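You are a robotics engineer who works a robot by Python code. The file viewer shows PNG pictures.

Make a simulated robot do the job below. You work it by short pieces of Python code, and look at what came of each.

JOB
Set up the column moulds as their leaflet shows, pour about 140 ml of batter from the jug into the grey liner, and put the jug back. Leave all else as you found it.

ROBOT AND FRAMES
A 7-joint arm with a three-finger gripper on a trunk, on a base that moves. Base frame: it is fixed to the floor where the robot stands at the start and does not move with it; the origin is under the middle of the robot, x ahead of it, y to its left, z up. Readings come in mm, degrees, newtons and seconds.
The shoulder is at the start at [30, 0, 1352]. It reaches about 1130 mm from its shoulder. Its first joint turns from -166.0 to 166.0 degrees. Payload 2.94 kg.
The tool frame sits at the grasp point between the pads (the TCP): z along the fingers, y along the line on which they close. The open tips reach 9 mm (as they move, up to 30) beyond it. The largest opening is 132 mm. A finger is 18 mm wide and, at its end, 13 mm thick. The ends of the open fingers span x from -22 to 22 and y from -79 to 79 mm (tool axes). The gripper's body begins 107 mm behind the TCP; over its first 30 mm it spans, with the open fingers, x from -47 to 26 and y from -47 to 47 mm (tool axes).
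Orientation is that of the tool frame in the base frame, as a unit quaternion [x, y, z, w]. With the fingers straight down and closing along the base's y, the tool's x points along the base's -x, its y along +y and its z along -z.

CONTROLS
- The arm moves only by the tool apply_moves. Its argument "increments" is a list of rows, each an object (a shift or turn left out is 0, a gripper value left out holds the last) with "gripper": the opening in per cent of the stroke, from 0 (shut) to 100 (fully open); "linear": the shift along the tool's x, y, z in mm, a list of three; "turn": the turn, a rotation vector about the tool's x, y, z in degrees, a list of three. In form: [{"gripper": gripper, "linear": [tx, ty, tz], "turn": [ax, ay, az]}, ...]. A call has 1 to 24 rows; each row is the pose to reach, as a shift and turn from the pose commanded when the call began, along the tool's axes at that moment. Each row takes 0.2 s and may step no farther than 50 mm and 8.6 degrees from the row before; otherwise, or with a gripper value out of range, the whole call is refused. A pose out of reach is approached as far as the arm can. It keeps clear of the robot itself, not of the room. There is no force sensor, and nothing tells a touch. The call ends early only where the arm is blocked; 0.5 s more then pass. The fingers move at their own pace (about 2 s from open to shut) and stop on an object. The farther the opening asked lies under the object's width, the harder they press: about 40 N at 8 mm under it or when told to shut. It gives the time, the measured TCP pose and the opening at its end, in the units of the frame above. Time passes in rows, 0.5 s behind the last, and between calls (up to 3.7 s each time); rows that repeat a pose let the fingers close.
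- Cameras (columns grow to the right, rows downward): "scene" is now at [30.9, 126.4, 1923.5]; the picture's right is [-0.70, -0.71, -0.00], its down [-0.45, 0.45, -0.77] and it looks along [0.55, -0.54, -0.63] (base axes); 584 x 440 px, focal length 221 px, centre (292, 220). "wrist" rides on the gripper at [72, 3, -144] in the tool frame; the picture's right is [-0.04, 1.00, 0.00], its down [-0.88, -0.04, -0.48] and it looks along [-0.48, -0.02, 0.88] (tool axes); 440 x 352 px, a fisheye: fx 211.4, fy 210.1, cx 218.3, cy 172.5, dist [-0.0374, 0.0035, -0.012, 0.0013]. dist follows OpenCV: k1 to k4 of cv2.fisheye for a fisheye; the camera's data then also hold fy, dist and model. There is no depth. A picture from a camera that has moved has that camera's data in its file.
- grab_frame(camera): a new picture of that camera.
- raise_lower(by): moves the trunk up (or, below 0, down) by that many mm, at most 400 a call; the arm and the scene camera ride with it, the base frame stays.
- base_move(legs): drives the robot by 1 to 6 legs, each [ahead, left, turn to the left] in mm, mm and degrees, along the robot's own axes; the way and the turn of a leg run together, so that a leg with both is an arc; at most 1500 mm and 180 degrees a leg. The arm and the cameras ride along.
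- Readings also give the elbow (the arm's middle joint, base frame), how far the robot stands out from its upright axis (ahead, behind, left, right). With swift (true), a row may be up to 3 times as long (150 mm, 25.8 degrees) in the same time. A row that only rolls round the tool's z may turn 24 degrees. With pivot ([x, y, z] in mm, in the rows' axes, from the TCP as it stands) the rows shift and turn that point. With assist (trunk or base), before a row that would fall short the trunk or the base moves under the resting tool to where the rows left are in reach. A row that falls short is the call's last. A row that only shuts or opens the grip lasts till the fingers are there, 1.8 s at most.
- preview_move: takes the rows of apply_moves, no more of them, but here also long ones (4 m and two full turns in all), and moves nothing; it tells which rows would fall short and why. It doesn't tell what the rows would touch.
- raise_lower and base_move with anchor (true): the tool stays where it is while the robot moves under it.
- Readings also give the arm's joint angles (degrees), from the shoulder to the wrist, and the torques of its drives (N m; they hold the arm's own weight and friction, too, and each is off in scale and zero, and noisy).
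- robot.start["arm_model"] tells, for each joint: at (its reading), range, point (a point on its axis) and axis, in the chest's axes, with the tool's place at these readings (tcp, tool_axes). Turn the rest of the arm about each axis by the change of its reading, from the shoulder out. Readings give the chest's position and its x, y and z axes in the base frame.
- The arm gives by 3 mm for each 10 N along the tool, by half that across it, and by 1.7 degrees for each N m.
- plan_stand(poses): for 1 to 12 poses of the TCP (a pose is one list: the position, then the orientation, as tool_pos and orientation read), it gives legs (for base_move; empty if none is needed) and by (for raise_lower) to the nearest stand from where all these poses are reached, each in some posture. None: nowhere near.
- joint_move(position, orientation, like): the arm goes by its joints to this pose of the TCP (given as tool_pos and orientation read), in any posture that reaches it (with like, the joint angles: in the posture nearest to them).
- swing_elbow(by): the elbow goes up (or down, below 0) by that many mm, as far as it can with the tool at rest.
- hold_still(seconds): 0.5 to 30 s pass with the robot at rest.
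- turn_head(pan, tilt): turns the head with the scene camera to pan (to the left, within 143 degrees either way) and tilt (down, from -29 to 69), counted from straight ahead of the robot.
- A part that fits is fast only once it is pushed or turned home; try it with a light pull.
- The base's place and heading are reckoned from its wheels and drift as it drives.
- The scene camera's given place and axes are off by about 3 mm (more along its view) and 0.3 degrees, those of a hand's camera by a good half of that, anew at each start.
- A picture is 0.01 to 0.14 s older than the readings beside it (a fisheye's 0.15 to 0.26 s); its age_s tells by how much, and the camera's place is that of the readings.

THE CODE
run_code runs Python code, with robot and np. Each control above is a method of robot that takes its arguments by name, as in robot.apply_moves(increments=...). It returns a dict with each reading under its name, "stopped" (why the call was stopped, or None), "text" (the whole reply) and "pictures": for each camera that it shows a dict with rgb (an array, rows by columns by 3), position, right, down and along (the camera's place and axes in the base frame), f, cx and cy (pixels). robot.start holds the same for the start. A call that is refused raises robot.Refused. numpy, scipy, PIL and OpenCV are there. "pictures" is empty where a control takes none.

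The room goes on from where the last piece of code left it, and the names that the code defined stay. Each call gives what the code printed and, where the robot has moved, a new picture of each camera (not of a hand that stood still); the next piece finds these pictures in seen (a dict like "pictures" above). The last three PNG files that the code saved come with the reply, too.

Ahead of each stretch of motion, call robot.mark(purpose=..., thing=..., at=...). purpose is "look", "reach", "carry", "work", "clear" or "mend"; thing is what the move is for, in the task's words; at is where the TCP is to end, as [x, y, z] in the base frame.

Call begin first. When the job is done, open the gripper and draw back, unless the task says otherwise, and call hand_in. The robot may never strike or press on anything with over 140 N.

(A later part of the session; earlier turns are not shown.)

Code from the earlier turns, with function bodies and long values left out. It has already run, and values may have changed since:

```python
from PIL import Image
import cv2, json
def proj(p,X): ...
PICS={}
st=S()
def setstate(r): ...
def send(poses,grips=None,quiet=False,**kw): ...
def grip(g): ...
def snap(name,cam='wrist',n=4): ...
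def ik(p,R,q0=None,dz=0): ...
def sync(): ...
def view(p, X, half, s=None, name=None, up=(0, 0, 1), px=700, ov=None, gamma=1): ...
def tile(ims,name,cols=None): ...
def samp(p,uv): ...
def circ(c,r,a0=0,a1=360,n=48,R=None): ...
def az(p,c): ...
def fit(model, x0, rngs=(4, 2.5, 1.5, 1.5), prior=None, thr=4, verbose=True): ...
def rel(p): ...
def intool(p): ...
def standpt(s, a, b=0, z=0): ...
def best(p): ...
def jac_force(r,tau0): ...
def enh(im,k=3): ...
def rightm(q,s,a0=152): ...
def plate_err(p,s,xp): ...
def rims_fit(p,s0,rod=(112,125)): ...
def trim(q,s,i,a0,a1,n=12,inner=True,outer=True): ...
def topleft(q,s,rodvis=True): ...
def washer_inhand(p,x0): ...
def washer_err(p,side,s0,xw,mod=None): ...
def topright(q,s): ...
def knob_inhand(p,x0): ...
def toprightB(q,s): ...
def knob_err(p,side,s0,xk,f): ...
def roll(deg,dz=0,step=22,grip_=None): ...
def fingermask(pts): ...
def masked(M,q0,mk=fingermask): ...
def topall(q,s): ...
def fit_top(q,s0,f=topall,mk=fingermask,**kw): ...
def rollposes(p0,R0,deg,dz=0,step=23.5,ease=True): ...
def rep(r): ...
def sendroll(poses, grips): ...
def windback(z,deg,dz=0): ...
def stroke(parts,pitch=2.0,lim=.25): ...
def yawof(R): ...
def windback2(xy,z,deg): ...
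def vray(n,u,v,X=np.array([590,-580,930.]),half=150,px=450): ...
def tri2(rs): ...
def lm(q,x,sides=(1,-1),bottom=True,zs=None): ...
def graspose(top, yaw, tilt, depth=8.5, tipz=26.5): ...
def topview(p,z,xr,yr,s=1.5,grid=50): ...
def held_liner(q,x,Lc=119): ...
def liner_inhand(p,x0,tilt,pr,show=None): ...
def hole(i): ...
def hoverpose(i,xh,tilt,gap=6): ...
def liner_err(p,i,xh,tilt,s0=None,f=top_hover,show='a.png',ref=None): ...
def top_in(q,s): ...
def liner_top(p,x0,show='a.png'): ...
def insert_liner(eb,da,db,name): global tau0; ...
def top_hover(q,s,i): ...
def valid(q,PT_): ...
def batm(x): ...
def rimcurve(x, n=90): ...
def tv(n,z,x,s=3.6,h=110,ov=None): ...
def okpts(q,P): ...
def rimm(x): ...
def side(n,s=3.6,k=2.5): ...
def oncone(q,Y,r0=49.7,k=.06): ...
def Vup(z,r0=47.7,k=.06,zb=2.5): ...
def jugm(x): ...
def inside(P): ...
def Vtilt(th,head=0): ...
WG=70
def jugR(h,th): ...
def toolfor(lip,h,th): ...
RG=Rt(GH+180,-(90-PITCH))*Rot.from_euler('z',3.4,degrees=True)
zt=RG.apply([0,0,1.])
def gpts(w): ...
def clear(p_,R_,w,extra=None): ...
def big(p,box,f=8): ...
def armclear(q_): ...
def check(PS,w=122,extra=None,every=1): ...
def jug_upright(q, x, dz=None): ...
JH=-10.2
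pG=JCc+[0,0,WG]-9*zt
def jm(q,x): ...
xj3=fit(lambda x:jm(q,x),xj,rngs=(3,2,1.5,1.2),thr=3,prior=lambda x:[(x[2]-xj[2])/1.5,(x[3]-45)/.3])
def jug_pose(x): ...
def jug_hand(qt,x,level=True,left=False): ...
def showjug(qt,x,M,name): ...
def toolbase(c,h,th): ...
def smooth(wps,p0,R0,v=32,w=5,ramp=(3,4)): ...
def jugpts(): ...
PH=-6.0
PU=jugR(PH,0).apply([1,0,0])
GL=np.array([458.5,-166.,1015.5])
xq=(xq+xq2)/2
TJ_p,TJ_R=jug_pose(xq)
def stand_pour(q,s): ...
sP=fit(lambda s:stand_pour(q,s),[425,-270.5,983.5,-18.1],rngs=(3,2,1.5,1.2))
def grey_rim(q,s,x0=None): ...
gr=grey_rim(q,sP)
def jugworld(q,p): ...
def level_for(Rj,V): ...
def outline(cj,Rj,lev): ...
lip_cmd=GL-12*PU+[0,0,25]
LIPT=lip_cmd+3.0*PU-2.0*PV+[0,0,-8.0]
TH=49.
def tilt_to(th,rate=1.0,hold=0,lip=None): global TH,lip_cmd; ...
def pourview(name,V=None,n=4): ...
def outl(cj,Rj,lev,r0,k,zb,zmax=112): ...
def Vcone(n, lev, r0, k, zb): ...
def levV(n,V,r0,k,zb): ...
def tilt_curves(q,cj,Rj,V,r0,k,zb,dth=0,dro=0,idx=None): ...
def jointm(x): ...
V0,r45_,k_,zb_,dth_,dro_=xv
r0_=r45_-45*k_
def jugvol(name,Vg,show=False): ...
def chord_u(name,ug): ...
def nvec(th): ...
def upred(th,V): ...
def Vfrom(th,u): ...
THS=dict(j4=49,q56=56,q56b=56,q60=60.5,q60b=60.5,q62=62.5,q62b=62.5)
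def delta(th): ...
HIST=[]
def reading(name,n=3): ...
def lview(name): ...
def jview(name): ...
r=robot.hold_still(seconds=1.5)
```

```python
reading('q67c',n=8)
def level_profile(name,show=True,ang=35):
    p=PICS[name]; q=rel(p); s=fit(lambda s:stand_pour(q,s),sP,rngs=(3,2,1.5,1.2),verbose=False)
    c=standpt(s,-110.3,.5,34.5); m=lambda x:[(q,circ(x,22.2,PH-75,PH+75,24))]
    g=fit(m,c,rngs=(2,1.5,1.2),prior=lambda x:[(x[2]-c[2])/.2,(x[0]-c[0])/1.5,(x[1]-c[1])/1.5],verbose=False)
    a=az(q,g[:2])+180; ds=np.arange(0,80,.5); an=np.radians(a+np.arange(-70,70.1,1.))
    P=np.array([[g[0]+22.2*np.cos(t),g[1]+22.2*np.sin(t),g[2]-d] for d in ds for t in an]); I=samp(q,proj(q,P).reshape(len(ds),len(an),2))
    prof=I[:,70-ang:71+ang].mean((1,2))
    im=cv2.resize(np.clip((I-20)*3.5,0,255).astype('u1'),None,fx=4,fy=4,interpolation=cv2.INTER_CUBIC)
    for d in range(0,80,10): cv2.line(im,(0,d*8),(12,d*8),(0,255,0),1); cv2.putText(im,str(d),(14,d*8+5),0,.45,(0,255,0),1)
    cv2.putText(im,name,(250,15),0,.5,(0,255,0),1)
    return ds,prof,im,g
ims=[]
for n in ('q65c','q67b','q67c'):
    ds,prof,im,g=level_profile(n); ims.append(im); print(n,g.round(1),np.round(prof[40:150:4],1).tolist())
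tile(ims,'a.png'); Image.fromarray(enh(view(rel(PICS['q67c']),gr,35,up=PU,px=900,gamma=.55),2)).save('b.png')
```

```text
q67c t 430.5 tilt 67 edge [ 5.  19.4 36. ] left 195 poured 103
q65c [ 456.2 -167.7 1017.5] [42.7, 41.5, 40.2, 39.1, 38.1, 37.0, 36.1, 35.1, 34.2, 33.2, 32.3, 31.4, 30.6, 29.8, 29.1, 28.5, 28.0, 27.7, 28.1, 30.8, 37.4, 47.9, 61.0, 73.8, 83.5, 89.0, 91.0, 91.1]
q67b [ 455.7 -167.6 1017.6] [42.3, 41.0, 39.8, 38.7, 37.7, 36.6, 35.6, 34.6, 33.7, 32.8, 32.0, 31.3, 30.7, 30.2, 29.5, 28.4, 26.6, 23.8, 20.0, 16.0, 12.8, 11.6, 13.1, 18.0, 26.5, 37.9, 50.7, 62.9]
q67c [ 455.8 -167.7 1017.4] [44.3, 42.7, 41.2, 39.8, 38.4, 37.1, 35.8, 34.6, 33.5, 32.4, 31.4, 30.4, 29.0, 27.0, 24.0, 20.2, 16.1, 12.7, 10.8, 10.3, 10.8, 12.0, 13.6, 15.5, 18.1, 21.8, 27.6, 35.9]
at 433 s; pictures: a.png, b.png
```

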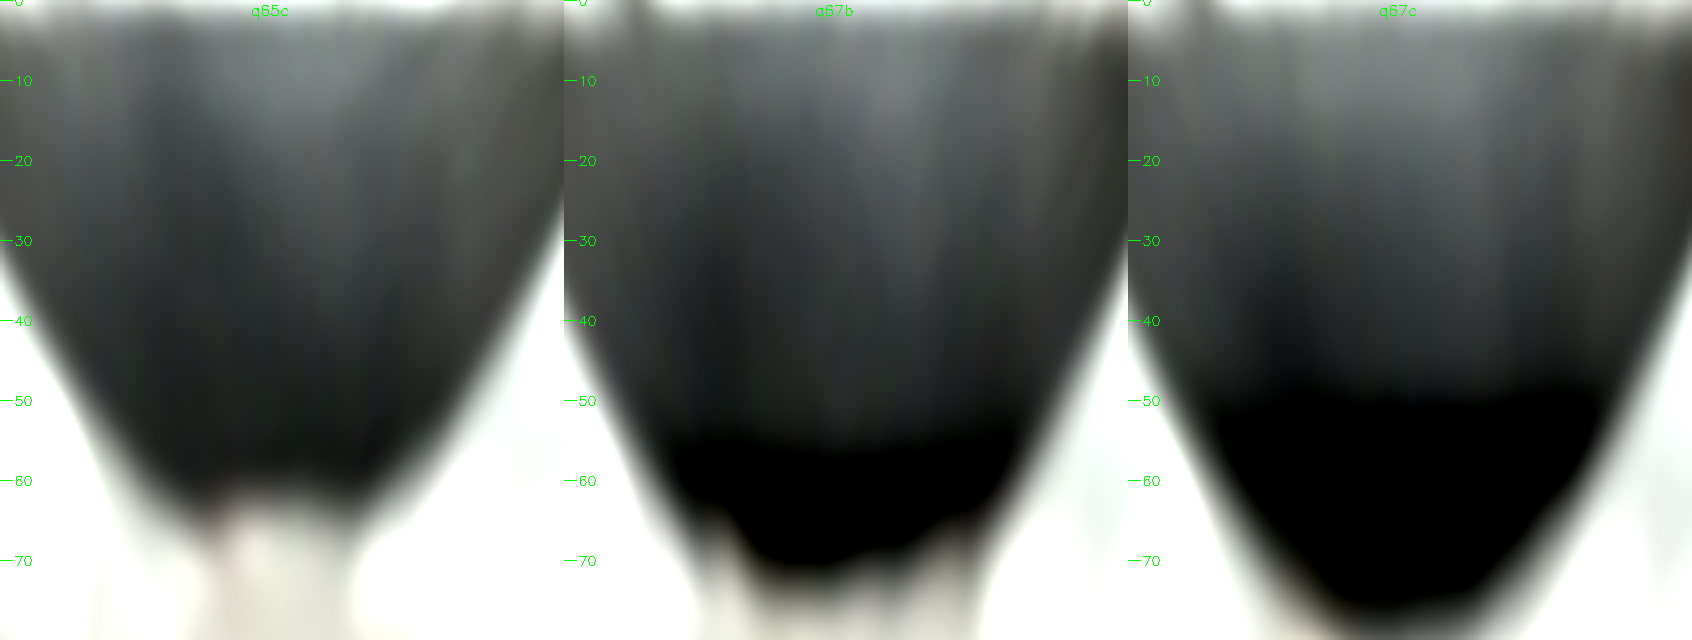

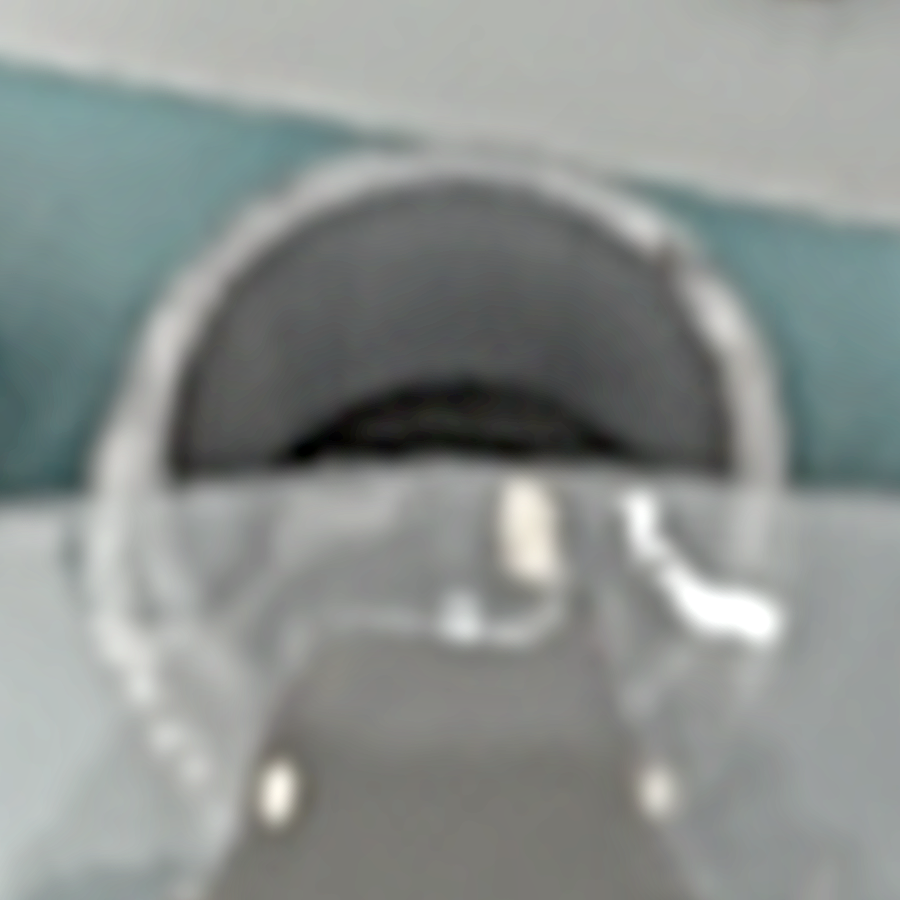

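```python
def liner_depth(name):
    ds,prof,im,g=level_profile(name); gsm=prof[:-8]-prof[8:]; d=ds[4:-4]; k=(d>12)&(d<60)
    return float(d[k][gsm[k].argmax()]),im
def Vliner(d): return np.pi*22.25**2*(118-d)/1000
print(liner_depth('q67c')[0],liner_depth('q67b')[0])
robot.mark(purpose='work',thing='pour batter into the grey liner',at=toolfor(LIPT,PH,69.6)[0].tolist())
tilt_to(69.6,rate=.35); ims=[]; last=None
for i in range(7):
    n=f'q69_{i}'; reading(n,n=2); d,im=liner_depth(n); Vl=Vliner(d); ims.append(im); print('   depth',d,'in liner',round(Vl,1))
    if Vl>=136 or (i>=3 and Vl-last<.8): break
    last=Vl; r=robot.hold_still(seconds=.6); setstate(r)
if Vl>=136: tilt_to(62,rate=1.6)
tile(ims[-4:],'a.png',2); tile([lview(n),jview(n)],'b.png')
```

```text
50.5 56.5
t 435.2 tilt 69.6 meas 69.93 w 111.3 None
q69_0 t 435.2 tilt 69.6 edge [10.1 16.7 35. ] left 173 poured 126
   depth 45.0 in liner 113.5
q69_1 t 438.4 tilt 69.6 edge [11.7 19.3 36. ] left 158 poured 141
   depth 30.5 in liner 136.1
t 442.0 tilt 62 meas 62.31 w 111.3 None
at 442 s; pictures: scene, wrist, a.png, b.png
```

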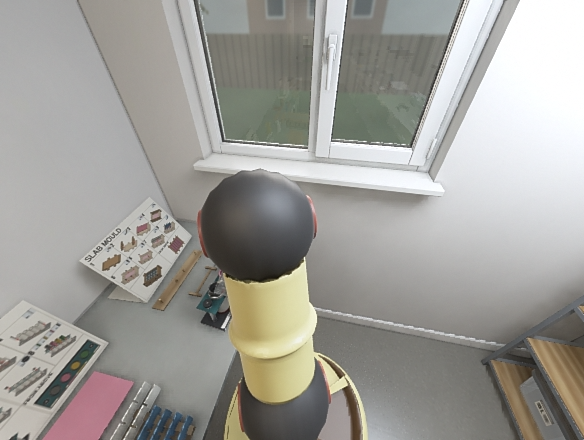

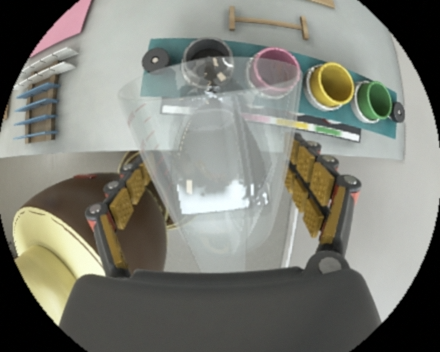

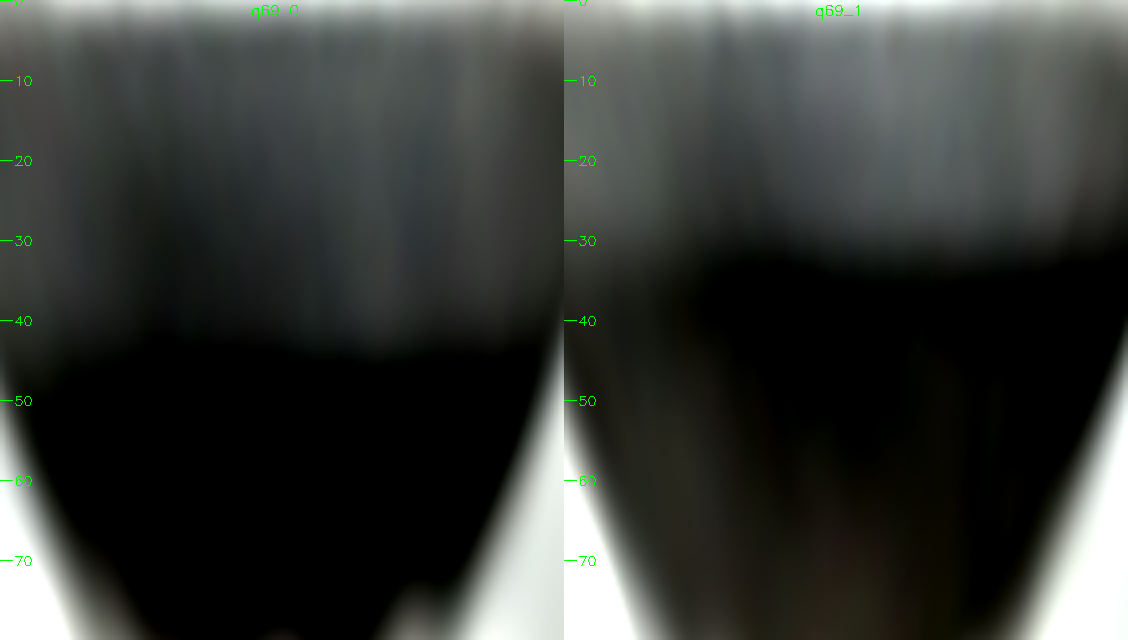

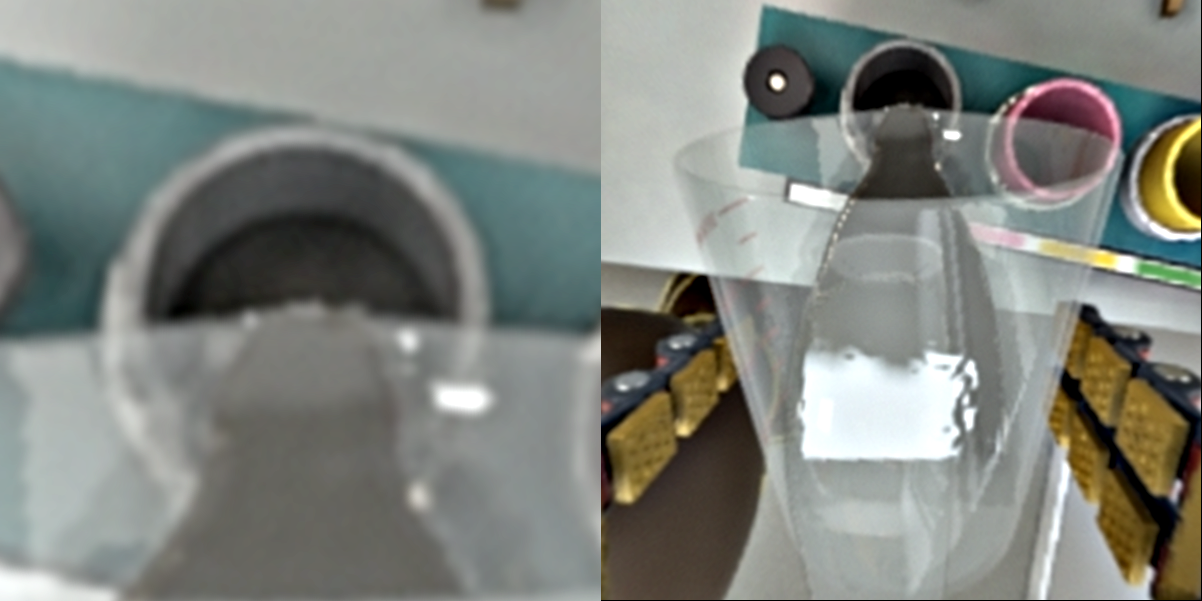

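```python
reading('qend',n=8); d,im=liner_depth('qend'); ds,prof,_,g=level_profile('qend'); print('depth',d,'ml',Vliner(d),np.round(prof[20:90:3],1).tolist())
q=rel(PICS['qend'])
a=enh(view(q,g,38,up=PU,px=900,gamma=.6),1.6); o=view(q,g,38,up=PU,px=900,ov=[circ(g-[0,0,d],22.2,PH-80,PH+80,12)[0],circ(g,22.2,n=24)[0]]); a[(o==[0,255,0]).all(2)]=[0,255,0]
tile([a,im],'a.png'); Image.fromarray(jview('qend')).save('b.png')
```

```text
qend t 442.0 tilt 62 edge [ 5.3 19.9 36. ] left 153 poured 146
depth 26.5 ml 142.30855124570343 [51.5, 50.2, 48.8, 47.5, 46.3, 45.2, 44.5, 43.8, 42.9, 41.4, 38.8, 35.3, 31.8, 29.3, 28.1, 28.1, 28.8, 29.5, 30.1, 30.5, 30.8, 31.0, 31.2, 31.5]
at 443 s; pictures: a.png, b.png
```

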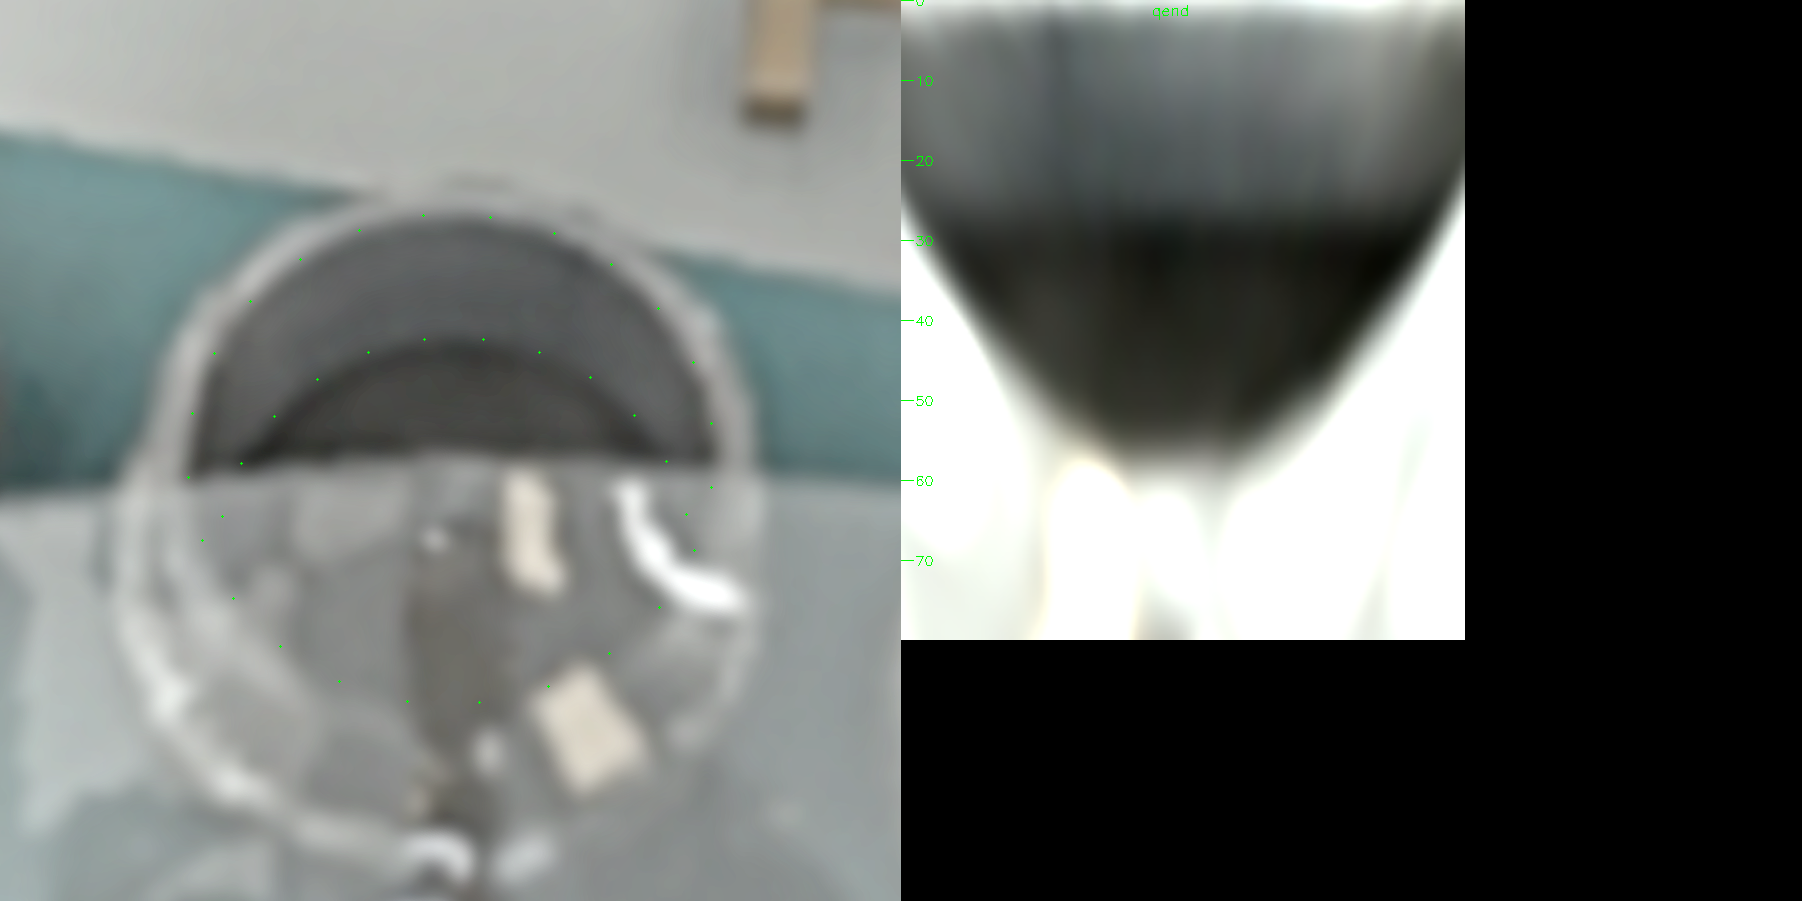

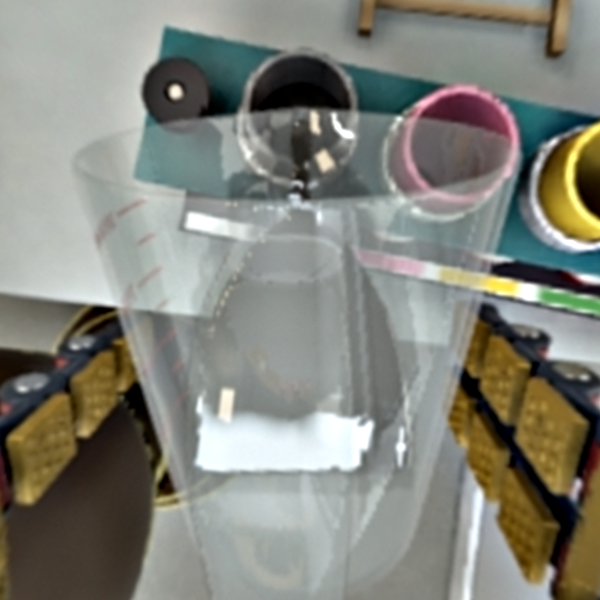

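```python
above=(pG+[0,0,14],RG)
wps=[(*toolfor(lip_cmd+[0,0,9],PH,50),8),(*toolfor(GL-45*PU+[0,-12,75],PH,37),40),(*toolbase([260,-330,1025],-8,14),60),(*toolbase([282,-476,1042],JH,2),60),(*toolbase([378,-548,962],JH,0),40),(pG+[-2,1,42],RG,15),above]
PS=smooth(wps,st.cp,st.cR,v=36,w=5.5)
cl=np.array([clear(*w_,112,jugpts()) for w_ in PS]); print(len(PS),cl.T)
q1=np.array(st.r['joint angles']); ac=[]
for w_ in PS: q1,e=ik(*w_,q1); ac.append(armclear(q1))
print(np.array(ac).T)
assert cl[4:,1].min()>=14 and cl[:,1].min()>=6 and np.array(ac)[:,0].min()>35
robot.mark(purpose='carry',thing='jug',at=pG.tolist())
r=send(PS)
if r['stopped']: sync()
p=snap('j5',n=6); qt=intool(p)
xq3=fit(lambda x:jug_hand(qt,x),np.r_[xq[:6],26.5],rngs=(3,2,1.5,1.2),thr=3,prior=lambda x:[x[3]/2,x[4]/1,x[5]/1,(x[6]-26.5)/3]); print(xq)
showjug(qt,xq3,jug_hand(qt,xq3),'a.png');
```

```text
24 [[412 412 412 410 404 391 363 328 293 258 223 188 155 121  92  71  57  45  35  28  24  23  22  22]
 [ 14  15  17  24  45  63  71  70  69  65  57  47  39  36  29  20  24  31  23  20  20  21  21  21]
 [130 125 119 116 125 134 141 146 151 157 164 171 177 182 179 166 147 127 102  72  49  30  18  13]]
[[362 362 363 359 352 337 308 274 239 205 173 143 115  89  70  54  56  69  92 119 133 143 151 154]
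 [407 407 407 404 399 386 358 323 288 252 218 183 149 116  87  66  52  40  30  23  19  18  17  17]]
t 448.3 pos [ 403.2 -566.9  933.9] err [ 1.1 -1.5 -2. ] rot err [-0.22, 0.33, -0.16] grip 111.3 stop None 
  q [80.6, 59.3, 25.3, 55.3, 89.5, 77.0, 43.7] tau [-0.58, -30.07, -37.57, -9.94, 1.2, 1.71, -0.1] trunk 293.0
fit [-70.49, 4.05, 21.84, 0.65, 0.03, 0.07, 27.28] sd [0.15, 0.11, 0.24, 0.11, 0.14, 0.99, 0.28] n 75 / 99 med 0.16
[-70.4   4.   21.9   0.5  -0.2   0.   45.4]
at 448 s; pictures: scene, wrist, a.png
```

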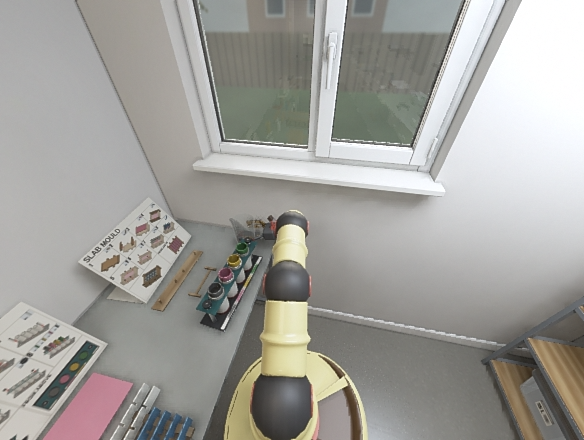

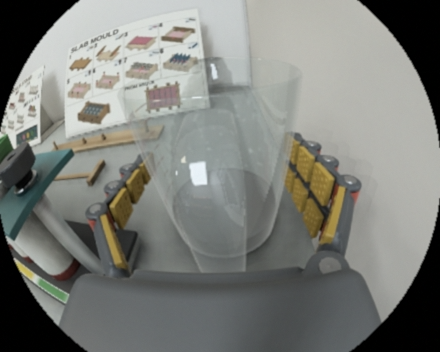

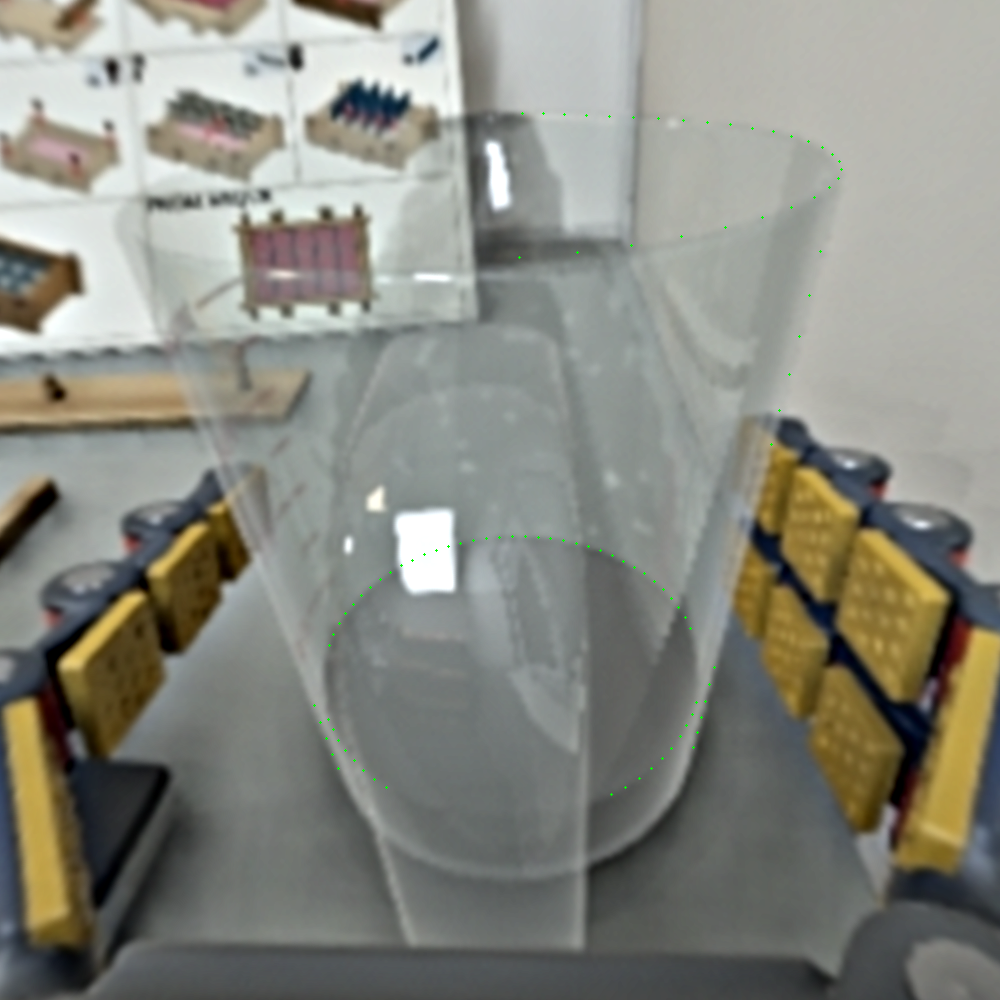

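```python
robot.mark(purpose='carry',thing='jug',at=pG.tolist())
t1=np.array(st.r['joint torques'])
r=send([(pG+[0,0,z],RG) for z in (9,4.5,1.5,0)],None,quiet=True); rep(r); print('support',jac_force(r,t1))
assert st.p[2]<924.5 and not r['stopped']
robot.mark(purpose='clear',thing='jug',at=[225,-470,965])
grip(92); p=snap('j6'); q=rel(p)
xj4=fit(lambda x:jm(q,x),np.r_[xj3[:3],27.2],rngs=(3,2,1.5,1.2),thr=3,prior=lambda x:[(x[2]-xj3[2])/1.5,(x[3]-27.2)/.5]); print(xj3)
e_=RG.inv().apply(xj4[:3]+[0,0,WG]-pG); print(e_)
assert abs(e_[1])<3.5 and st.r['gripper_width']>119
wps=[(pG-150*zt,RG,20),([228,-480,965],RG)]
PS=smooth(wps,st.cp,st.cR,v=40,ramp=(2,2)); print(np.array([clear(*w_,122) for w_ in PS]).T)
r=send(PS+[PS[-1]])
p=snap('fin',n=6); ps=snap('fins','scene',n=8)
Image.fromarray(cv2.resize(enh(p['rgb'],1.4),None,fx=2.8,fy=2.8,interpolation=cv2.INTER_LANCZOS4)).save('a.png')
view(ps,[450,-330,930],330,px=1100,name='b.png');
```

```text
cmd [ 402.1 -565.4  921.9] meas [ 403.6 -566.1  922.4] F -7.2 J7 43.3 tau [0.67, 0.72, -0.09] w 111.3 rot err [-0.  -0.2 -0.1] None
support 4.0970536091218985
t 450.6 pos [ 404.  -566.1  920.6] err [ 1.9 -0.7 -1.3] rot err [-0.06, 0.22, -0.01] grip 121.4 stop None 
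  q [80.6, 60.9, 25.1, 54.3, 89.6, 77.0, 43.4] tau [-0.09, -28.7, -35.35, -8.57, 0.83, 1.18, -0.05] trunk 293.0
fit [411.38, -567.24, 849.67, 27.36] sd [0.23, 0.13, 0.11, 0.18] n 64 / 82 med 0.22
[ 410.2 -568.1  848.4   45.4]
[-0.6  0.   9.7]
[[17 17 17 17 20 44 59 65]
 [18 21 25 34 44 57 69 74]
 [45 49 55 62 69 78 83 86]]
t 453.4 pos [ 229.9 -480.   965.4] err [1.9 0.  0.4] rot err [-0.06, 0.22, -0.01] grip 121.4 stop None 
  q [96.0, 49.0, 29.9, 66.3, 78.0, 85.8, 37.6] tau [-0.76, -26.8, -33.31, -7.95, 0.76, 1.32, -0.07] trunk 293.0
at 453 s; pictures: scene, wrist, a.png, b.png
```

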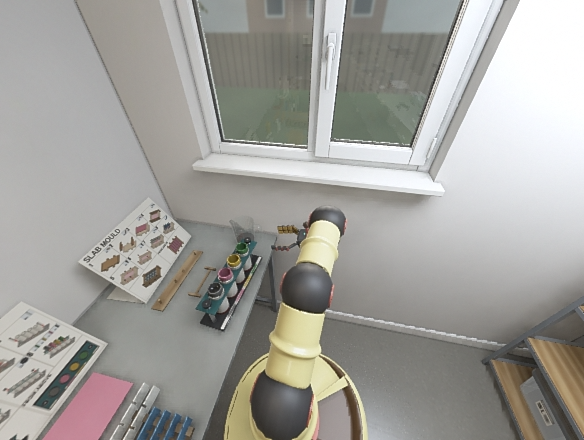

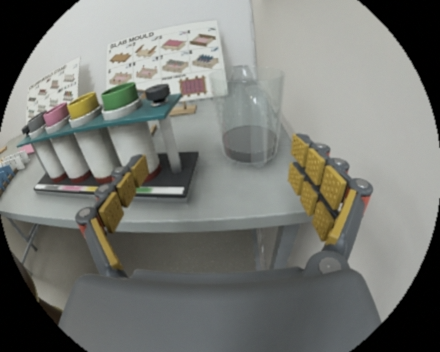

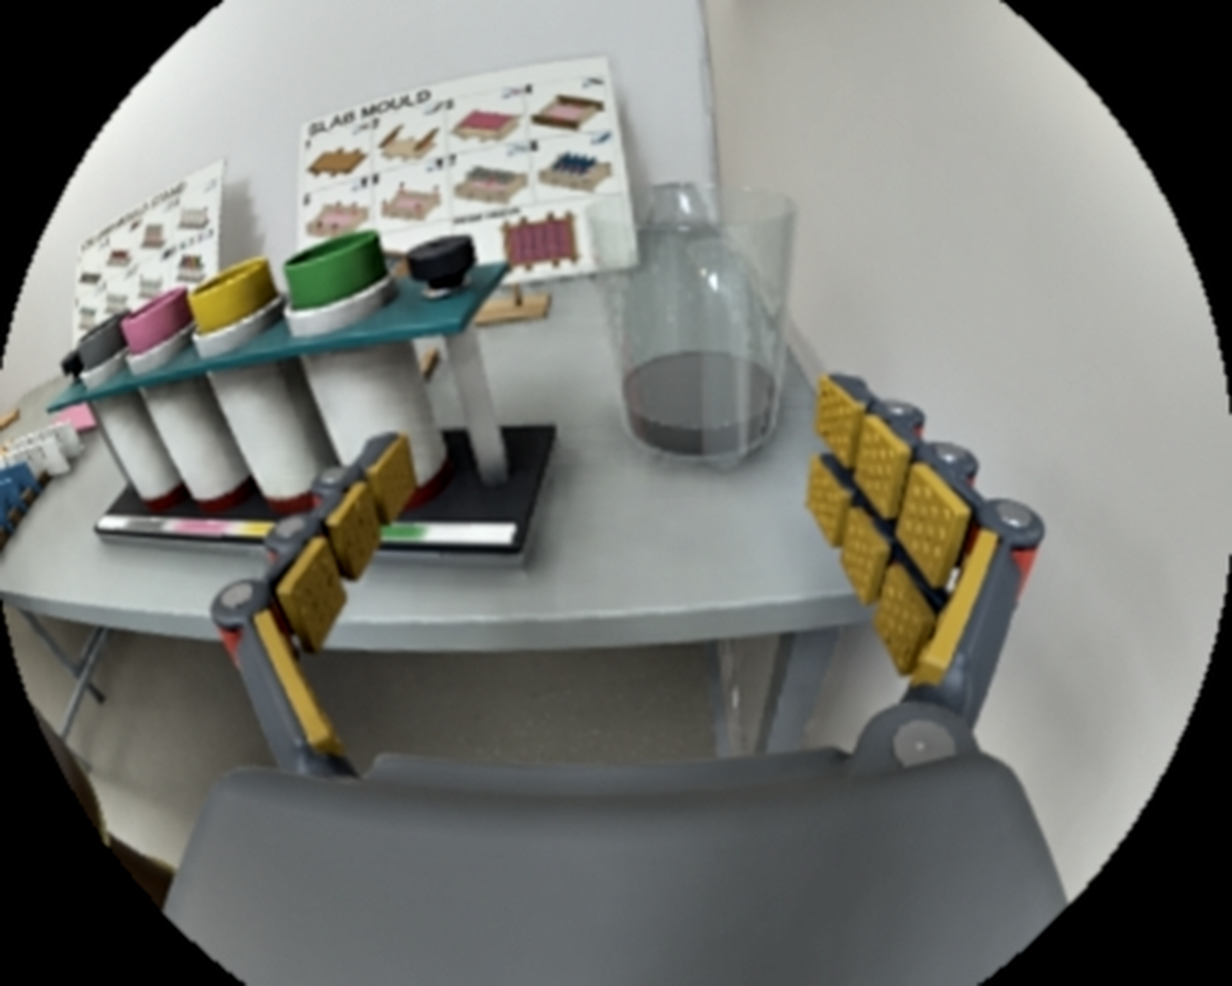

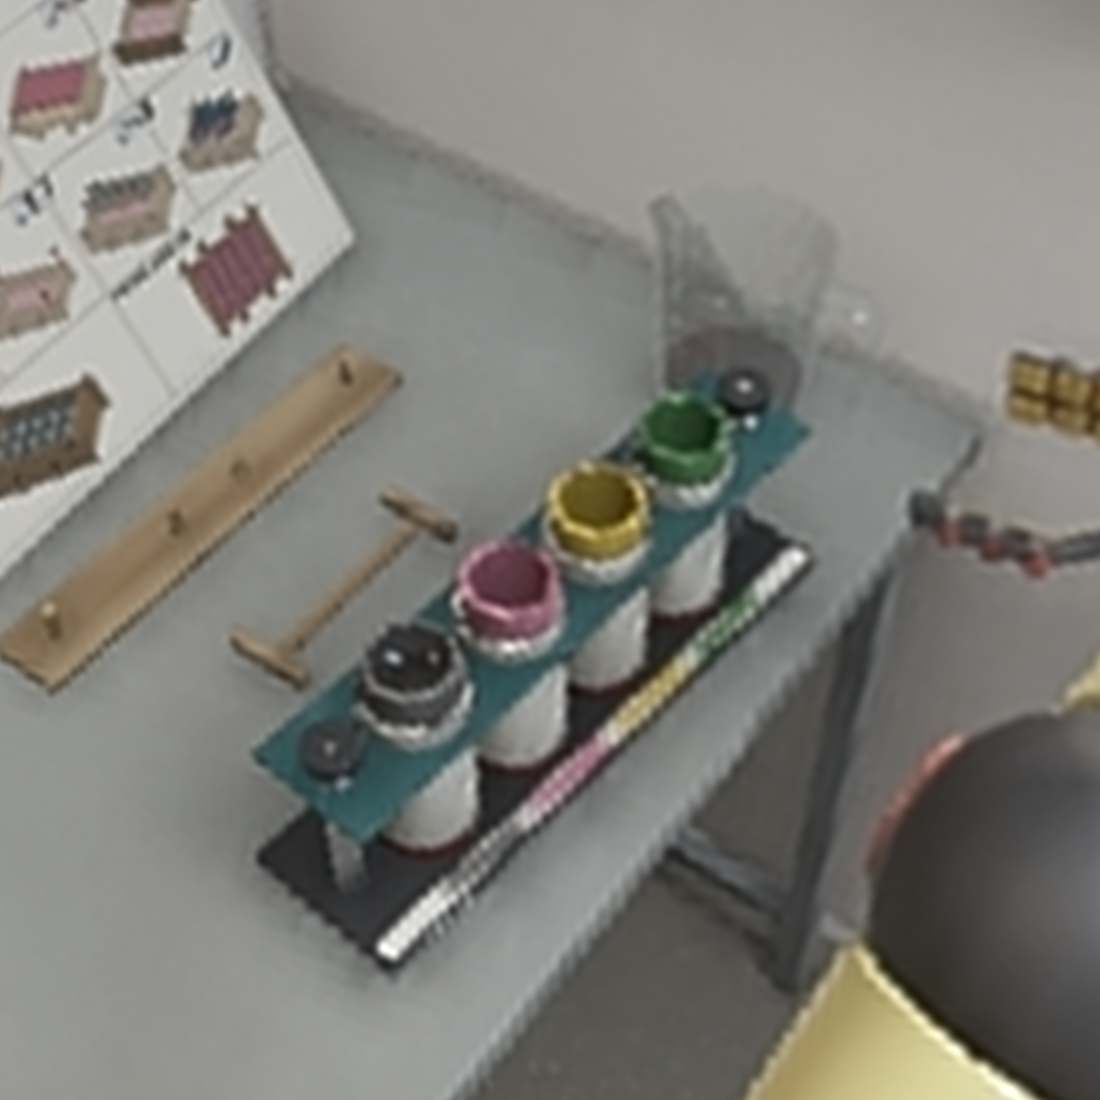

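```python
endc=np.array([160,-455,975.])
PS=smooth([(endc,RG)],st.cp,st.cR,v=35,ramp=(1,1)); print(clear(endc,RG,122),armclear(ik(endc,RG,np.array(st.r['joint angles']))[0]))
robot.mark(purpose='clear',thing='jug',at=endc.tolist())
r=send(PS)
p=snap('fin2',n=6); q=best(p)
S_=[422.5,-273,981.3,-18.1]
ov=[circ(standpt(S_,(i-1.5)*74,0,34.5),25.6,n=16)[0] for i in range(4)]
qq=best(PICS['j1'])
tile([view(q,standpt(S_,0,0,-40),215,px=1000,ov=ov)],'a.png')
```

```text
(76, 146, 96) (153, 76)
t 454.6 pos [ 159.7 -454.8  974.3] err [-0.3  0.2 -0.7] rot err [-0.15, 0.15, -0.09] grip 121.4 stop None 
  q [102.4, 48.4, 29.5, 66.5, 72.9, 89.5, 37.5] tau [-0.48, -25.96, -32.82, -6.88, 0.76, 1.36, -0.06] trunk 293.0
at 455 s; pictures: scene, wrist, a.png
```

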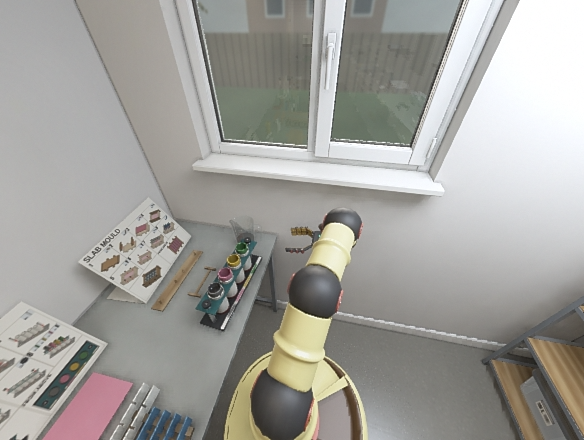

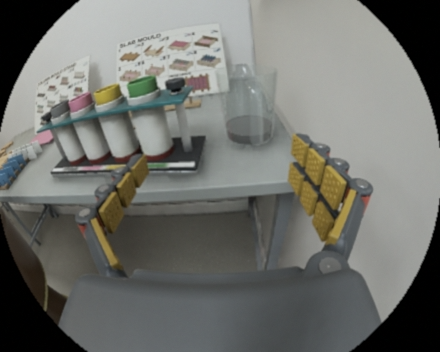

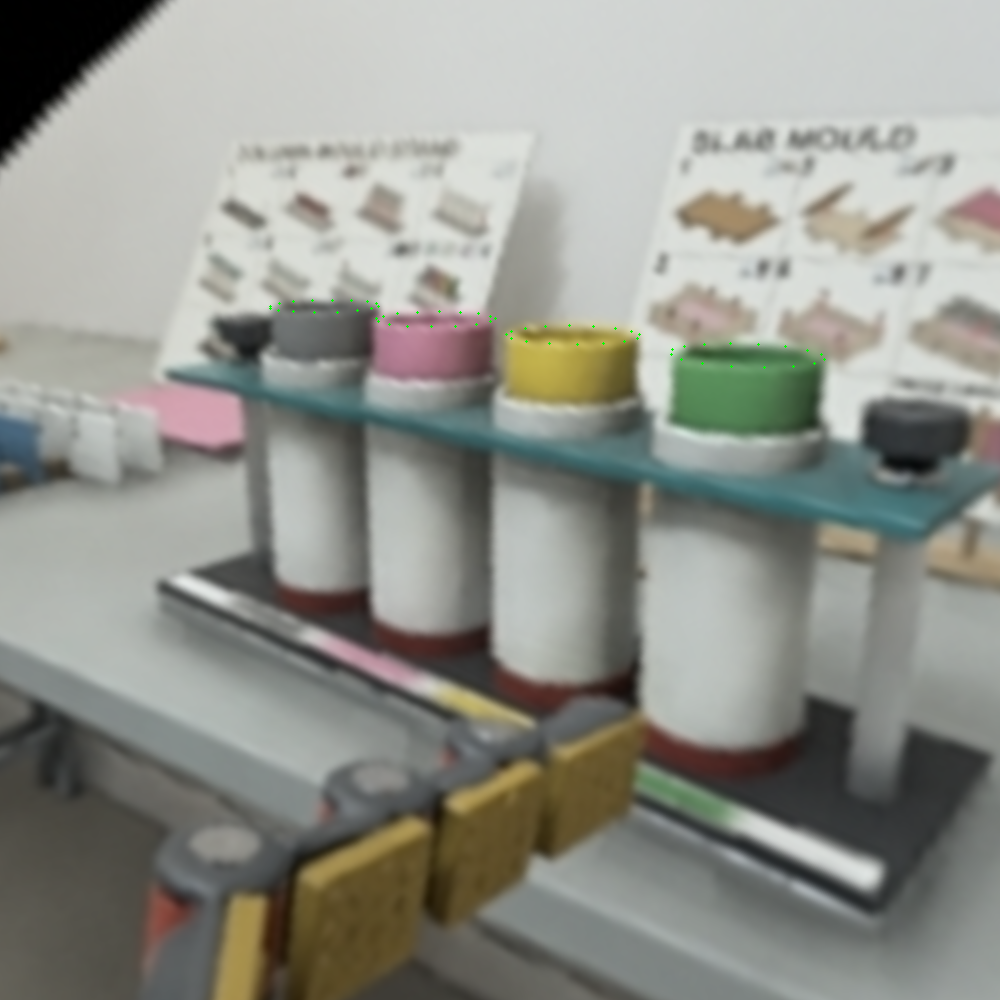

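Request:
hand_in()

```text
Handed in.
```

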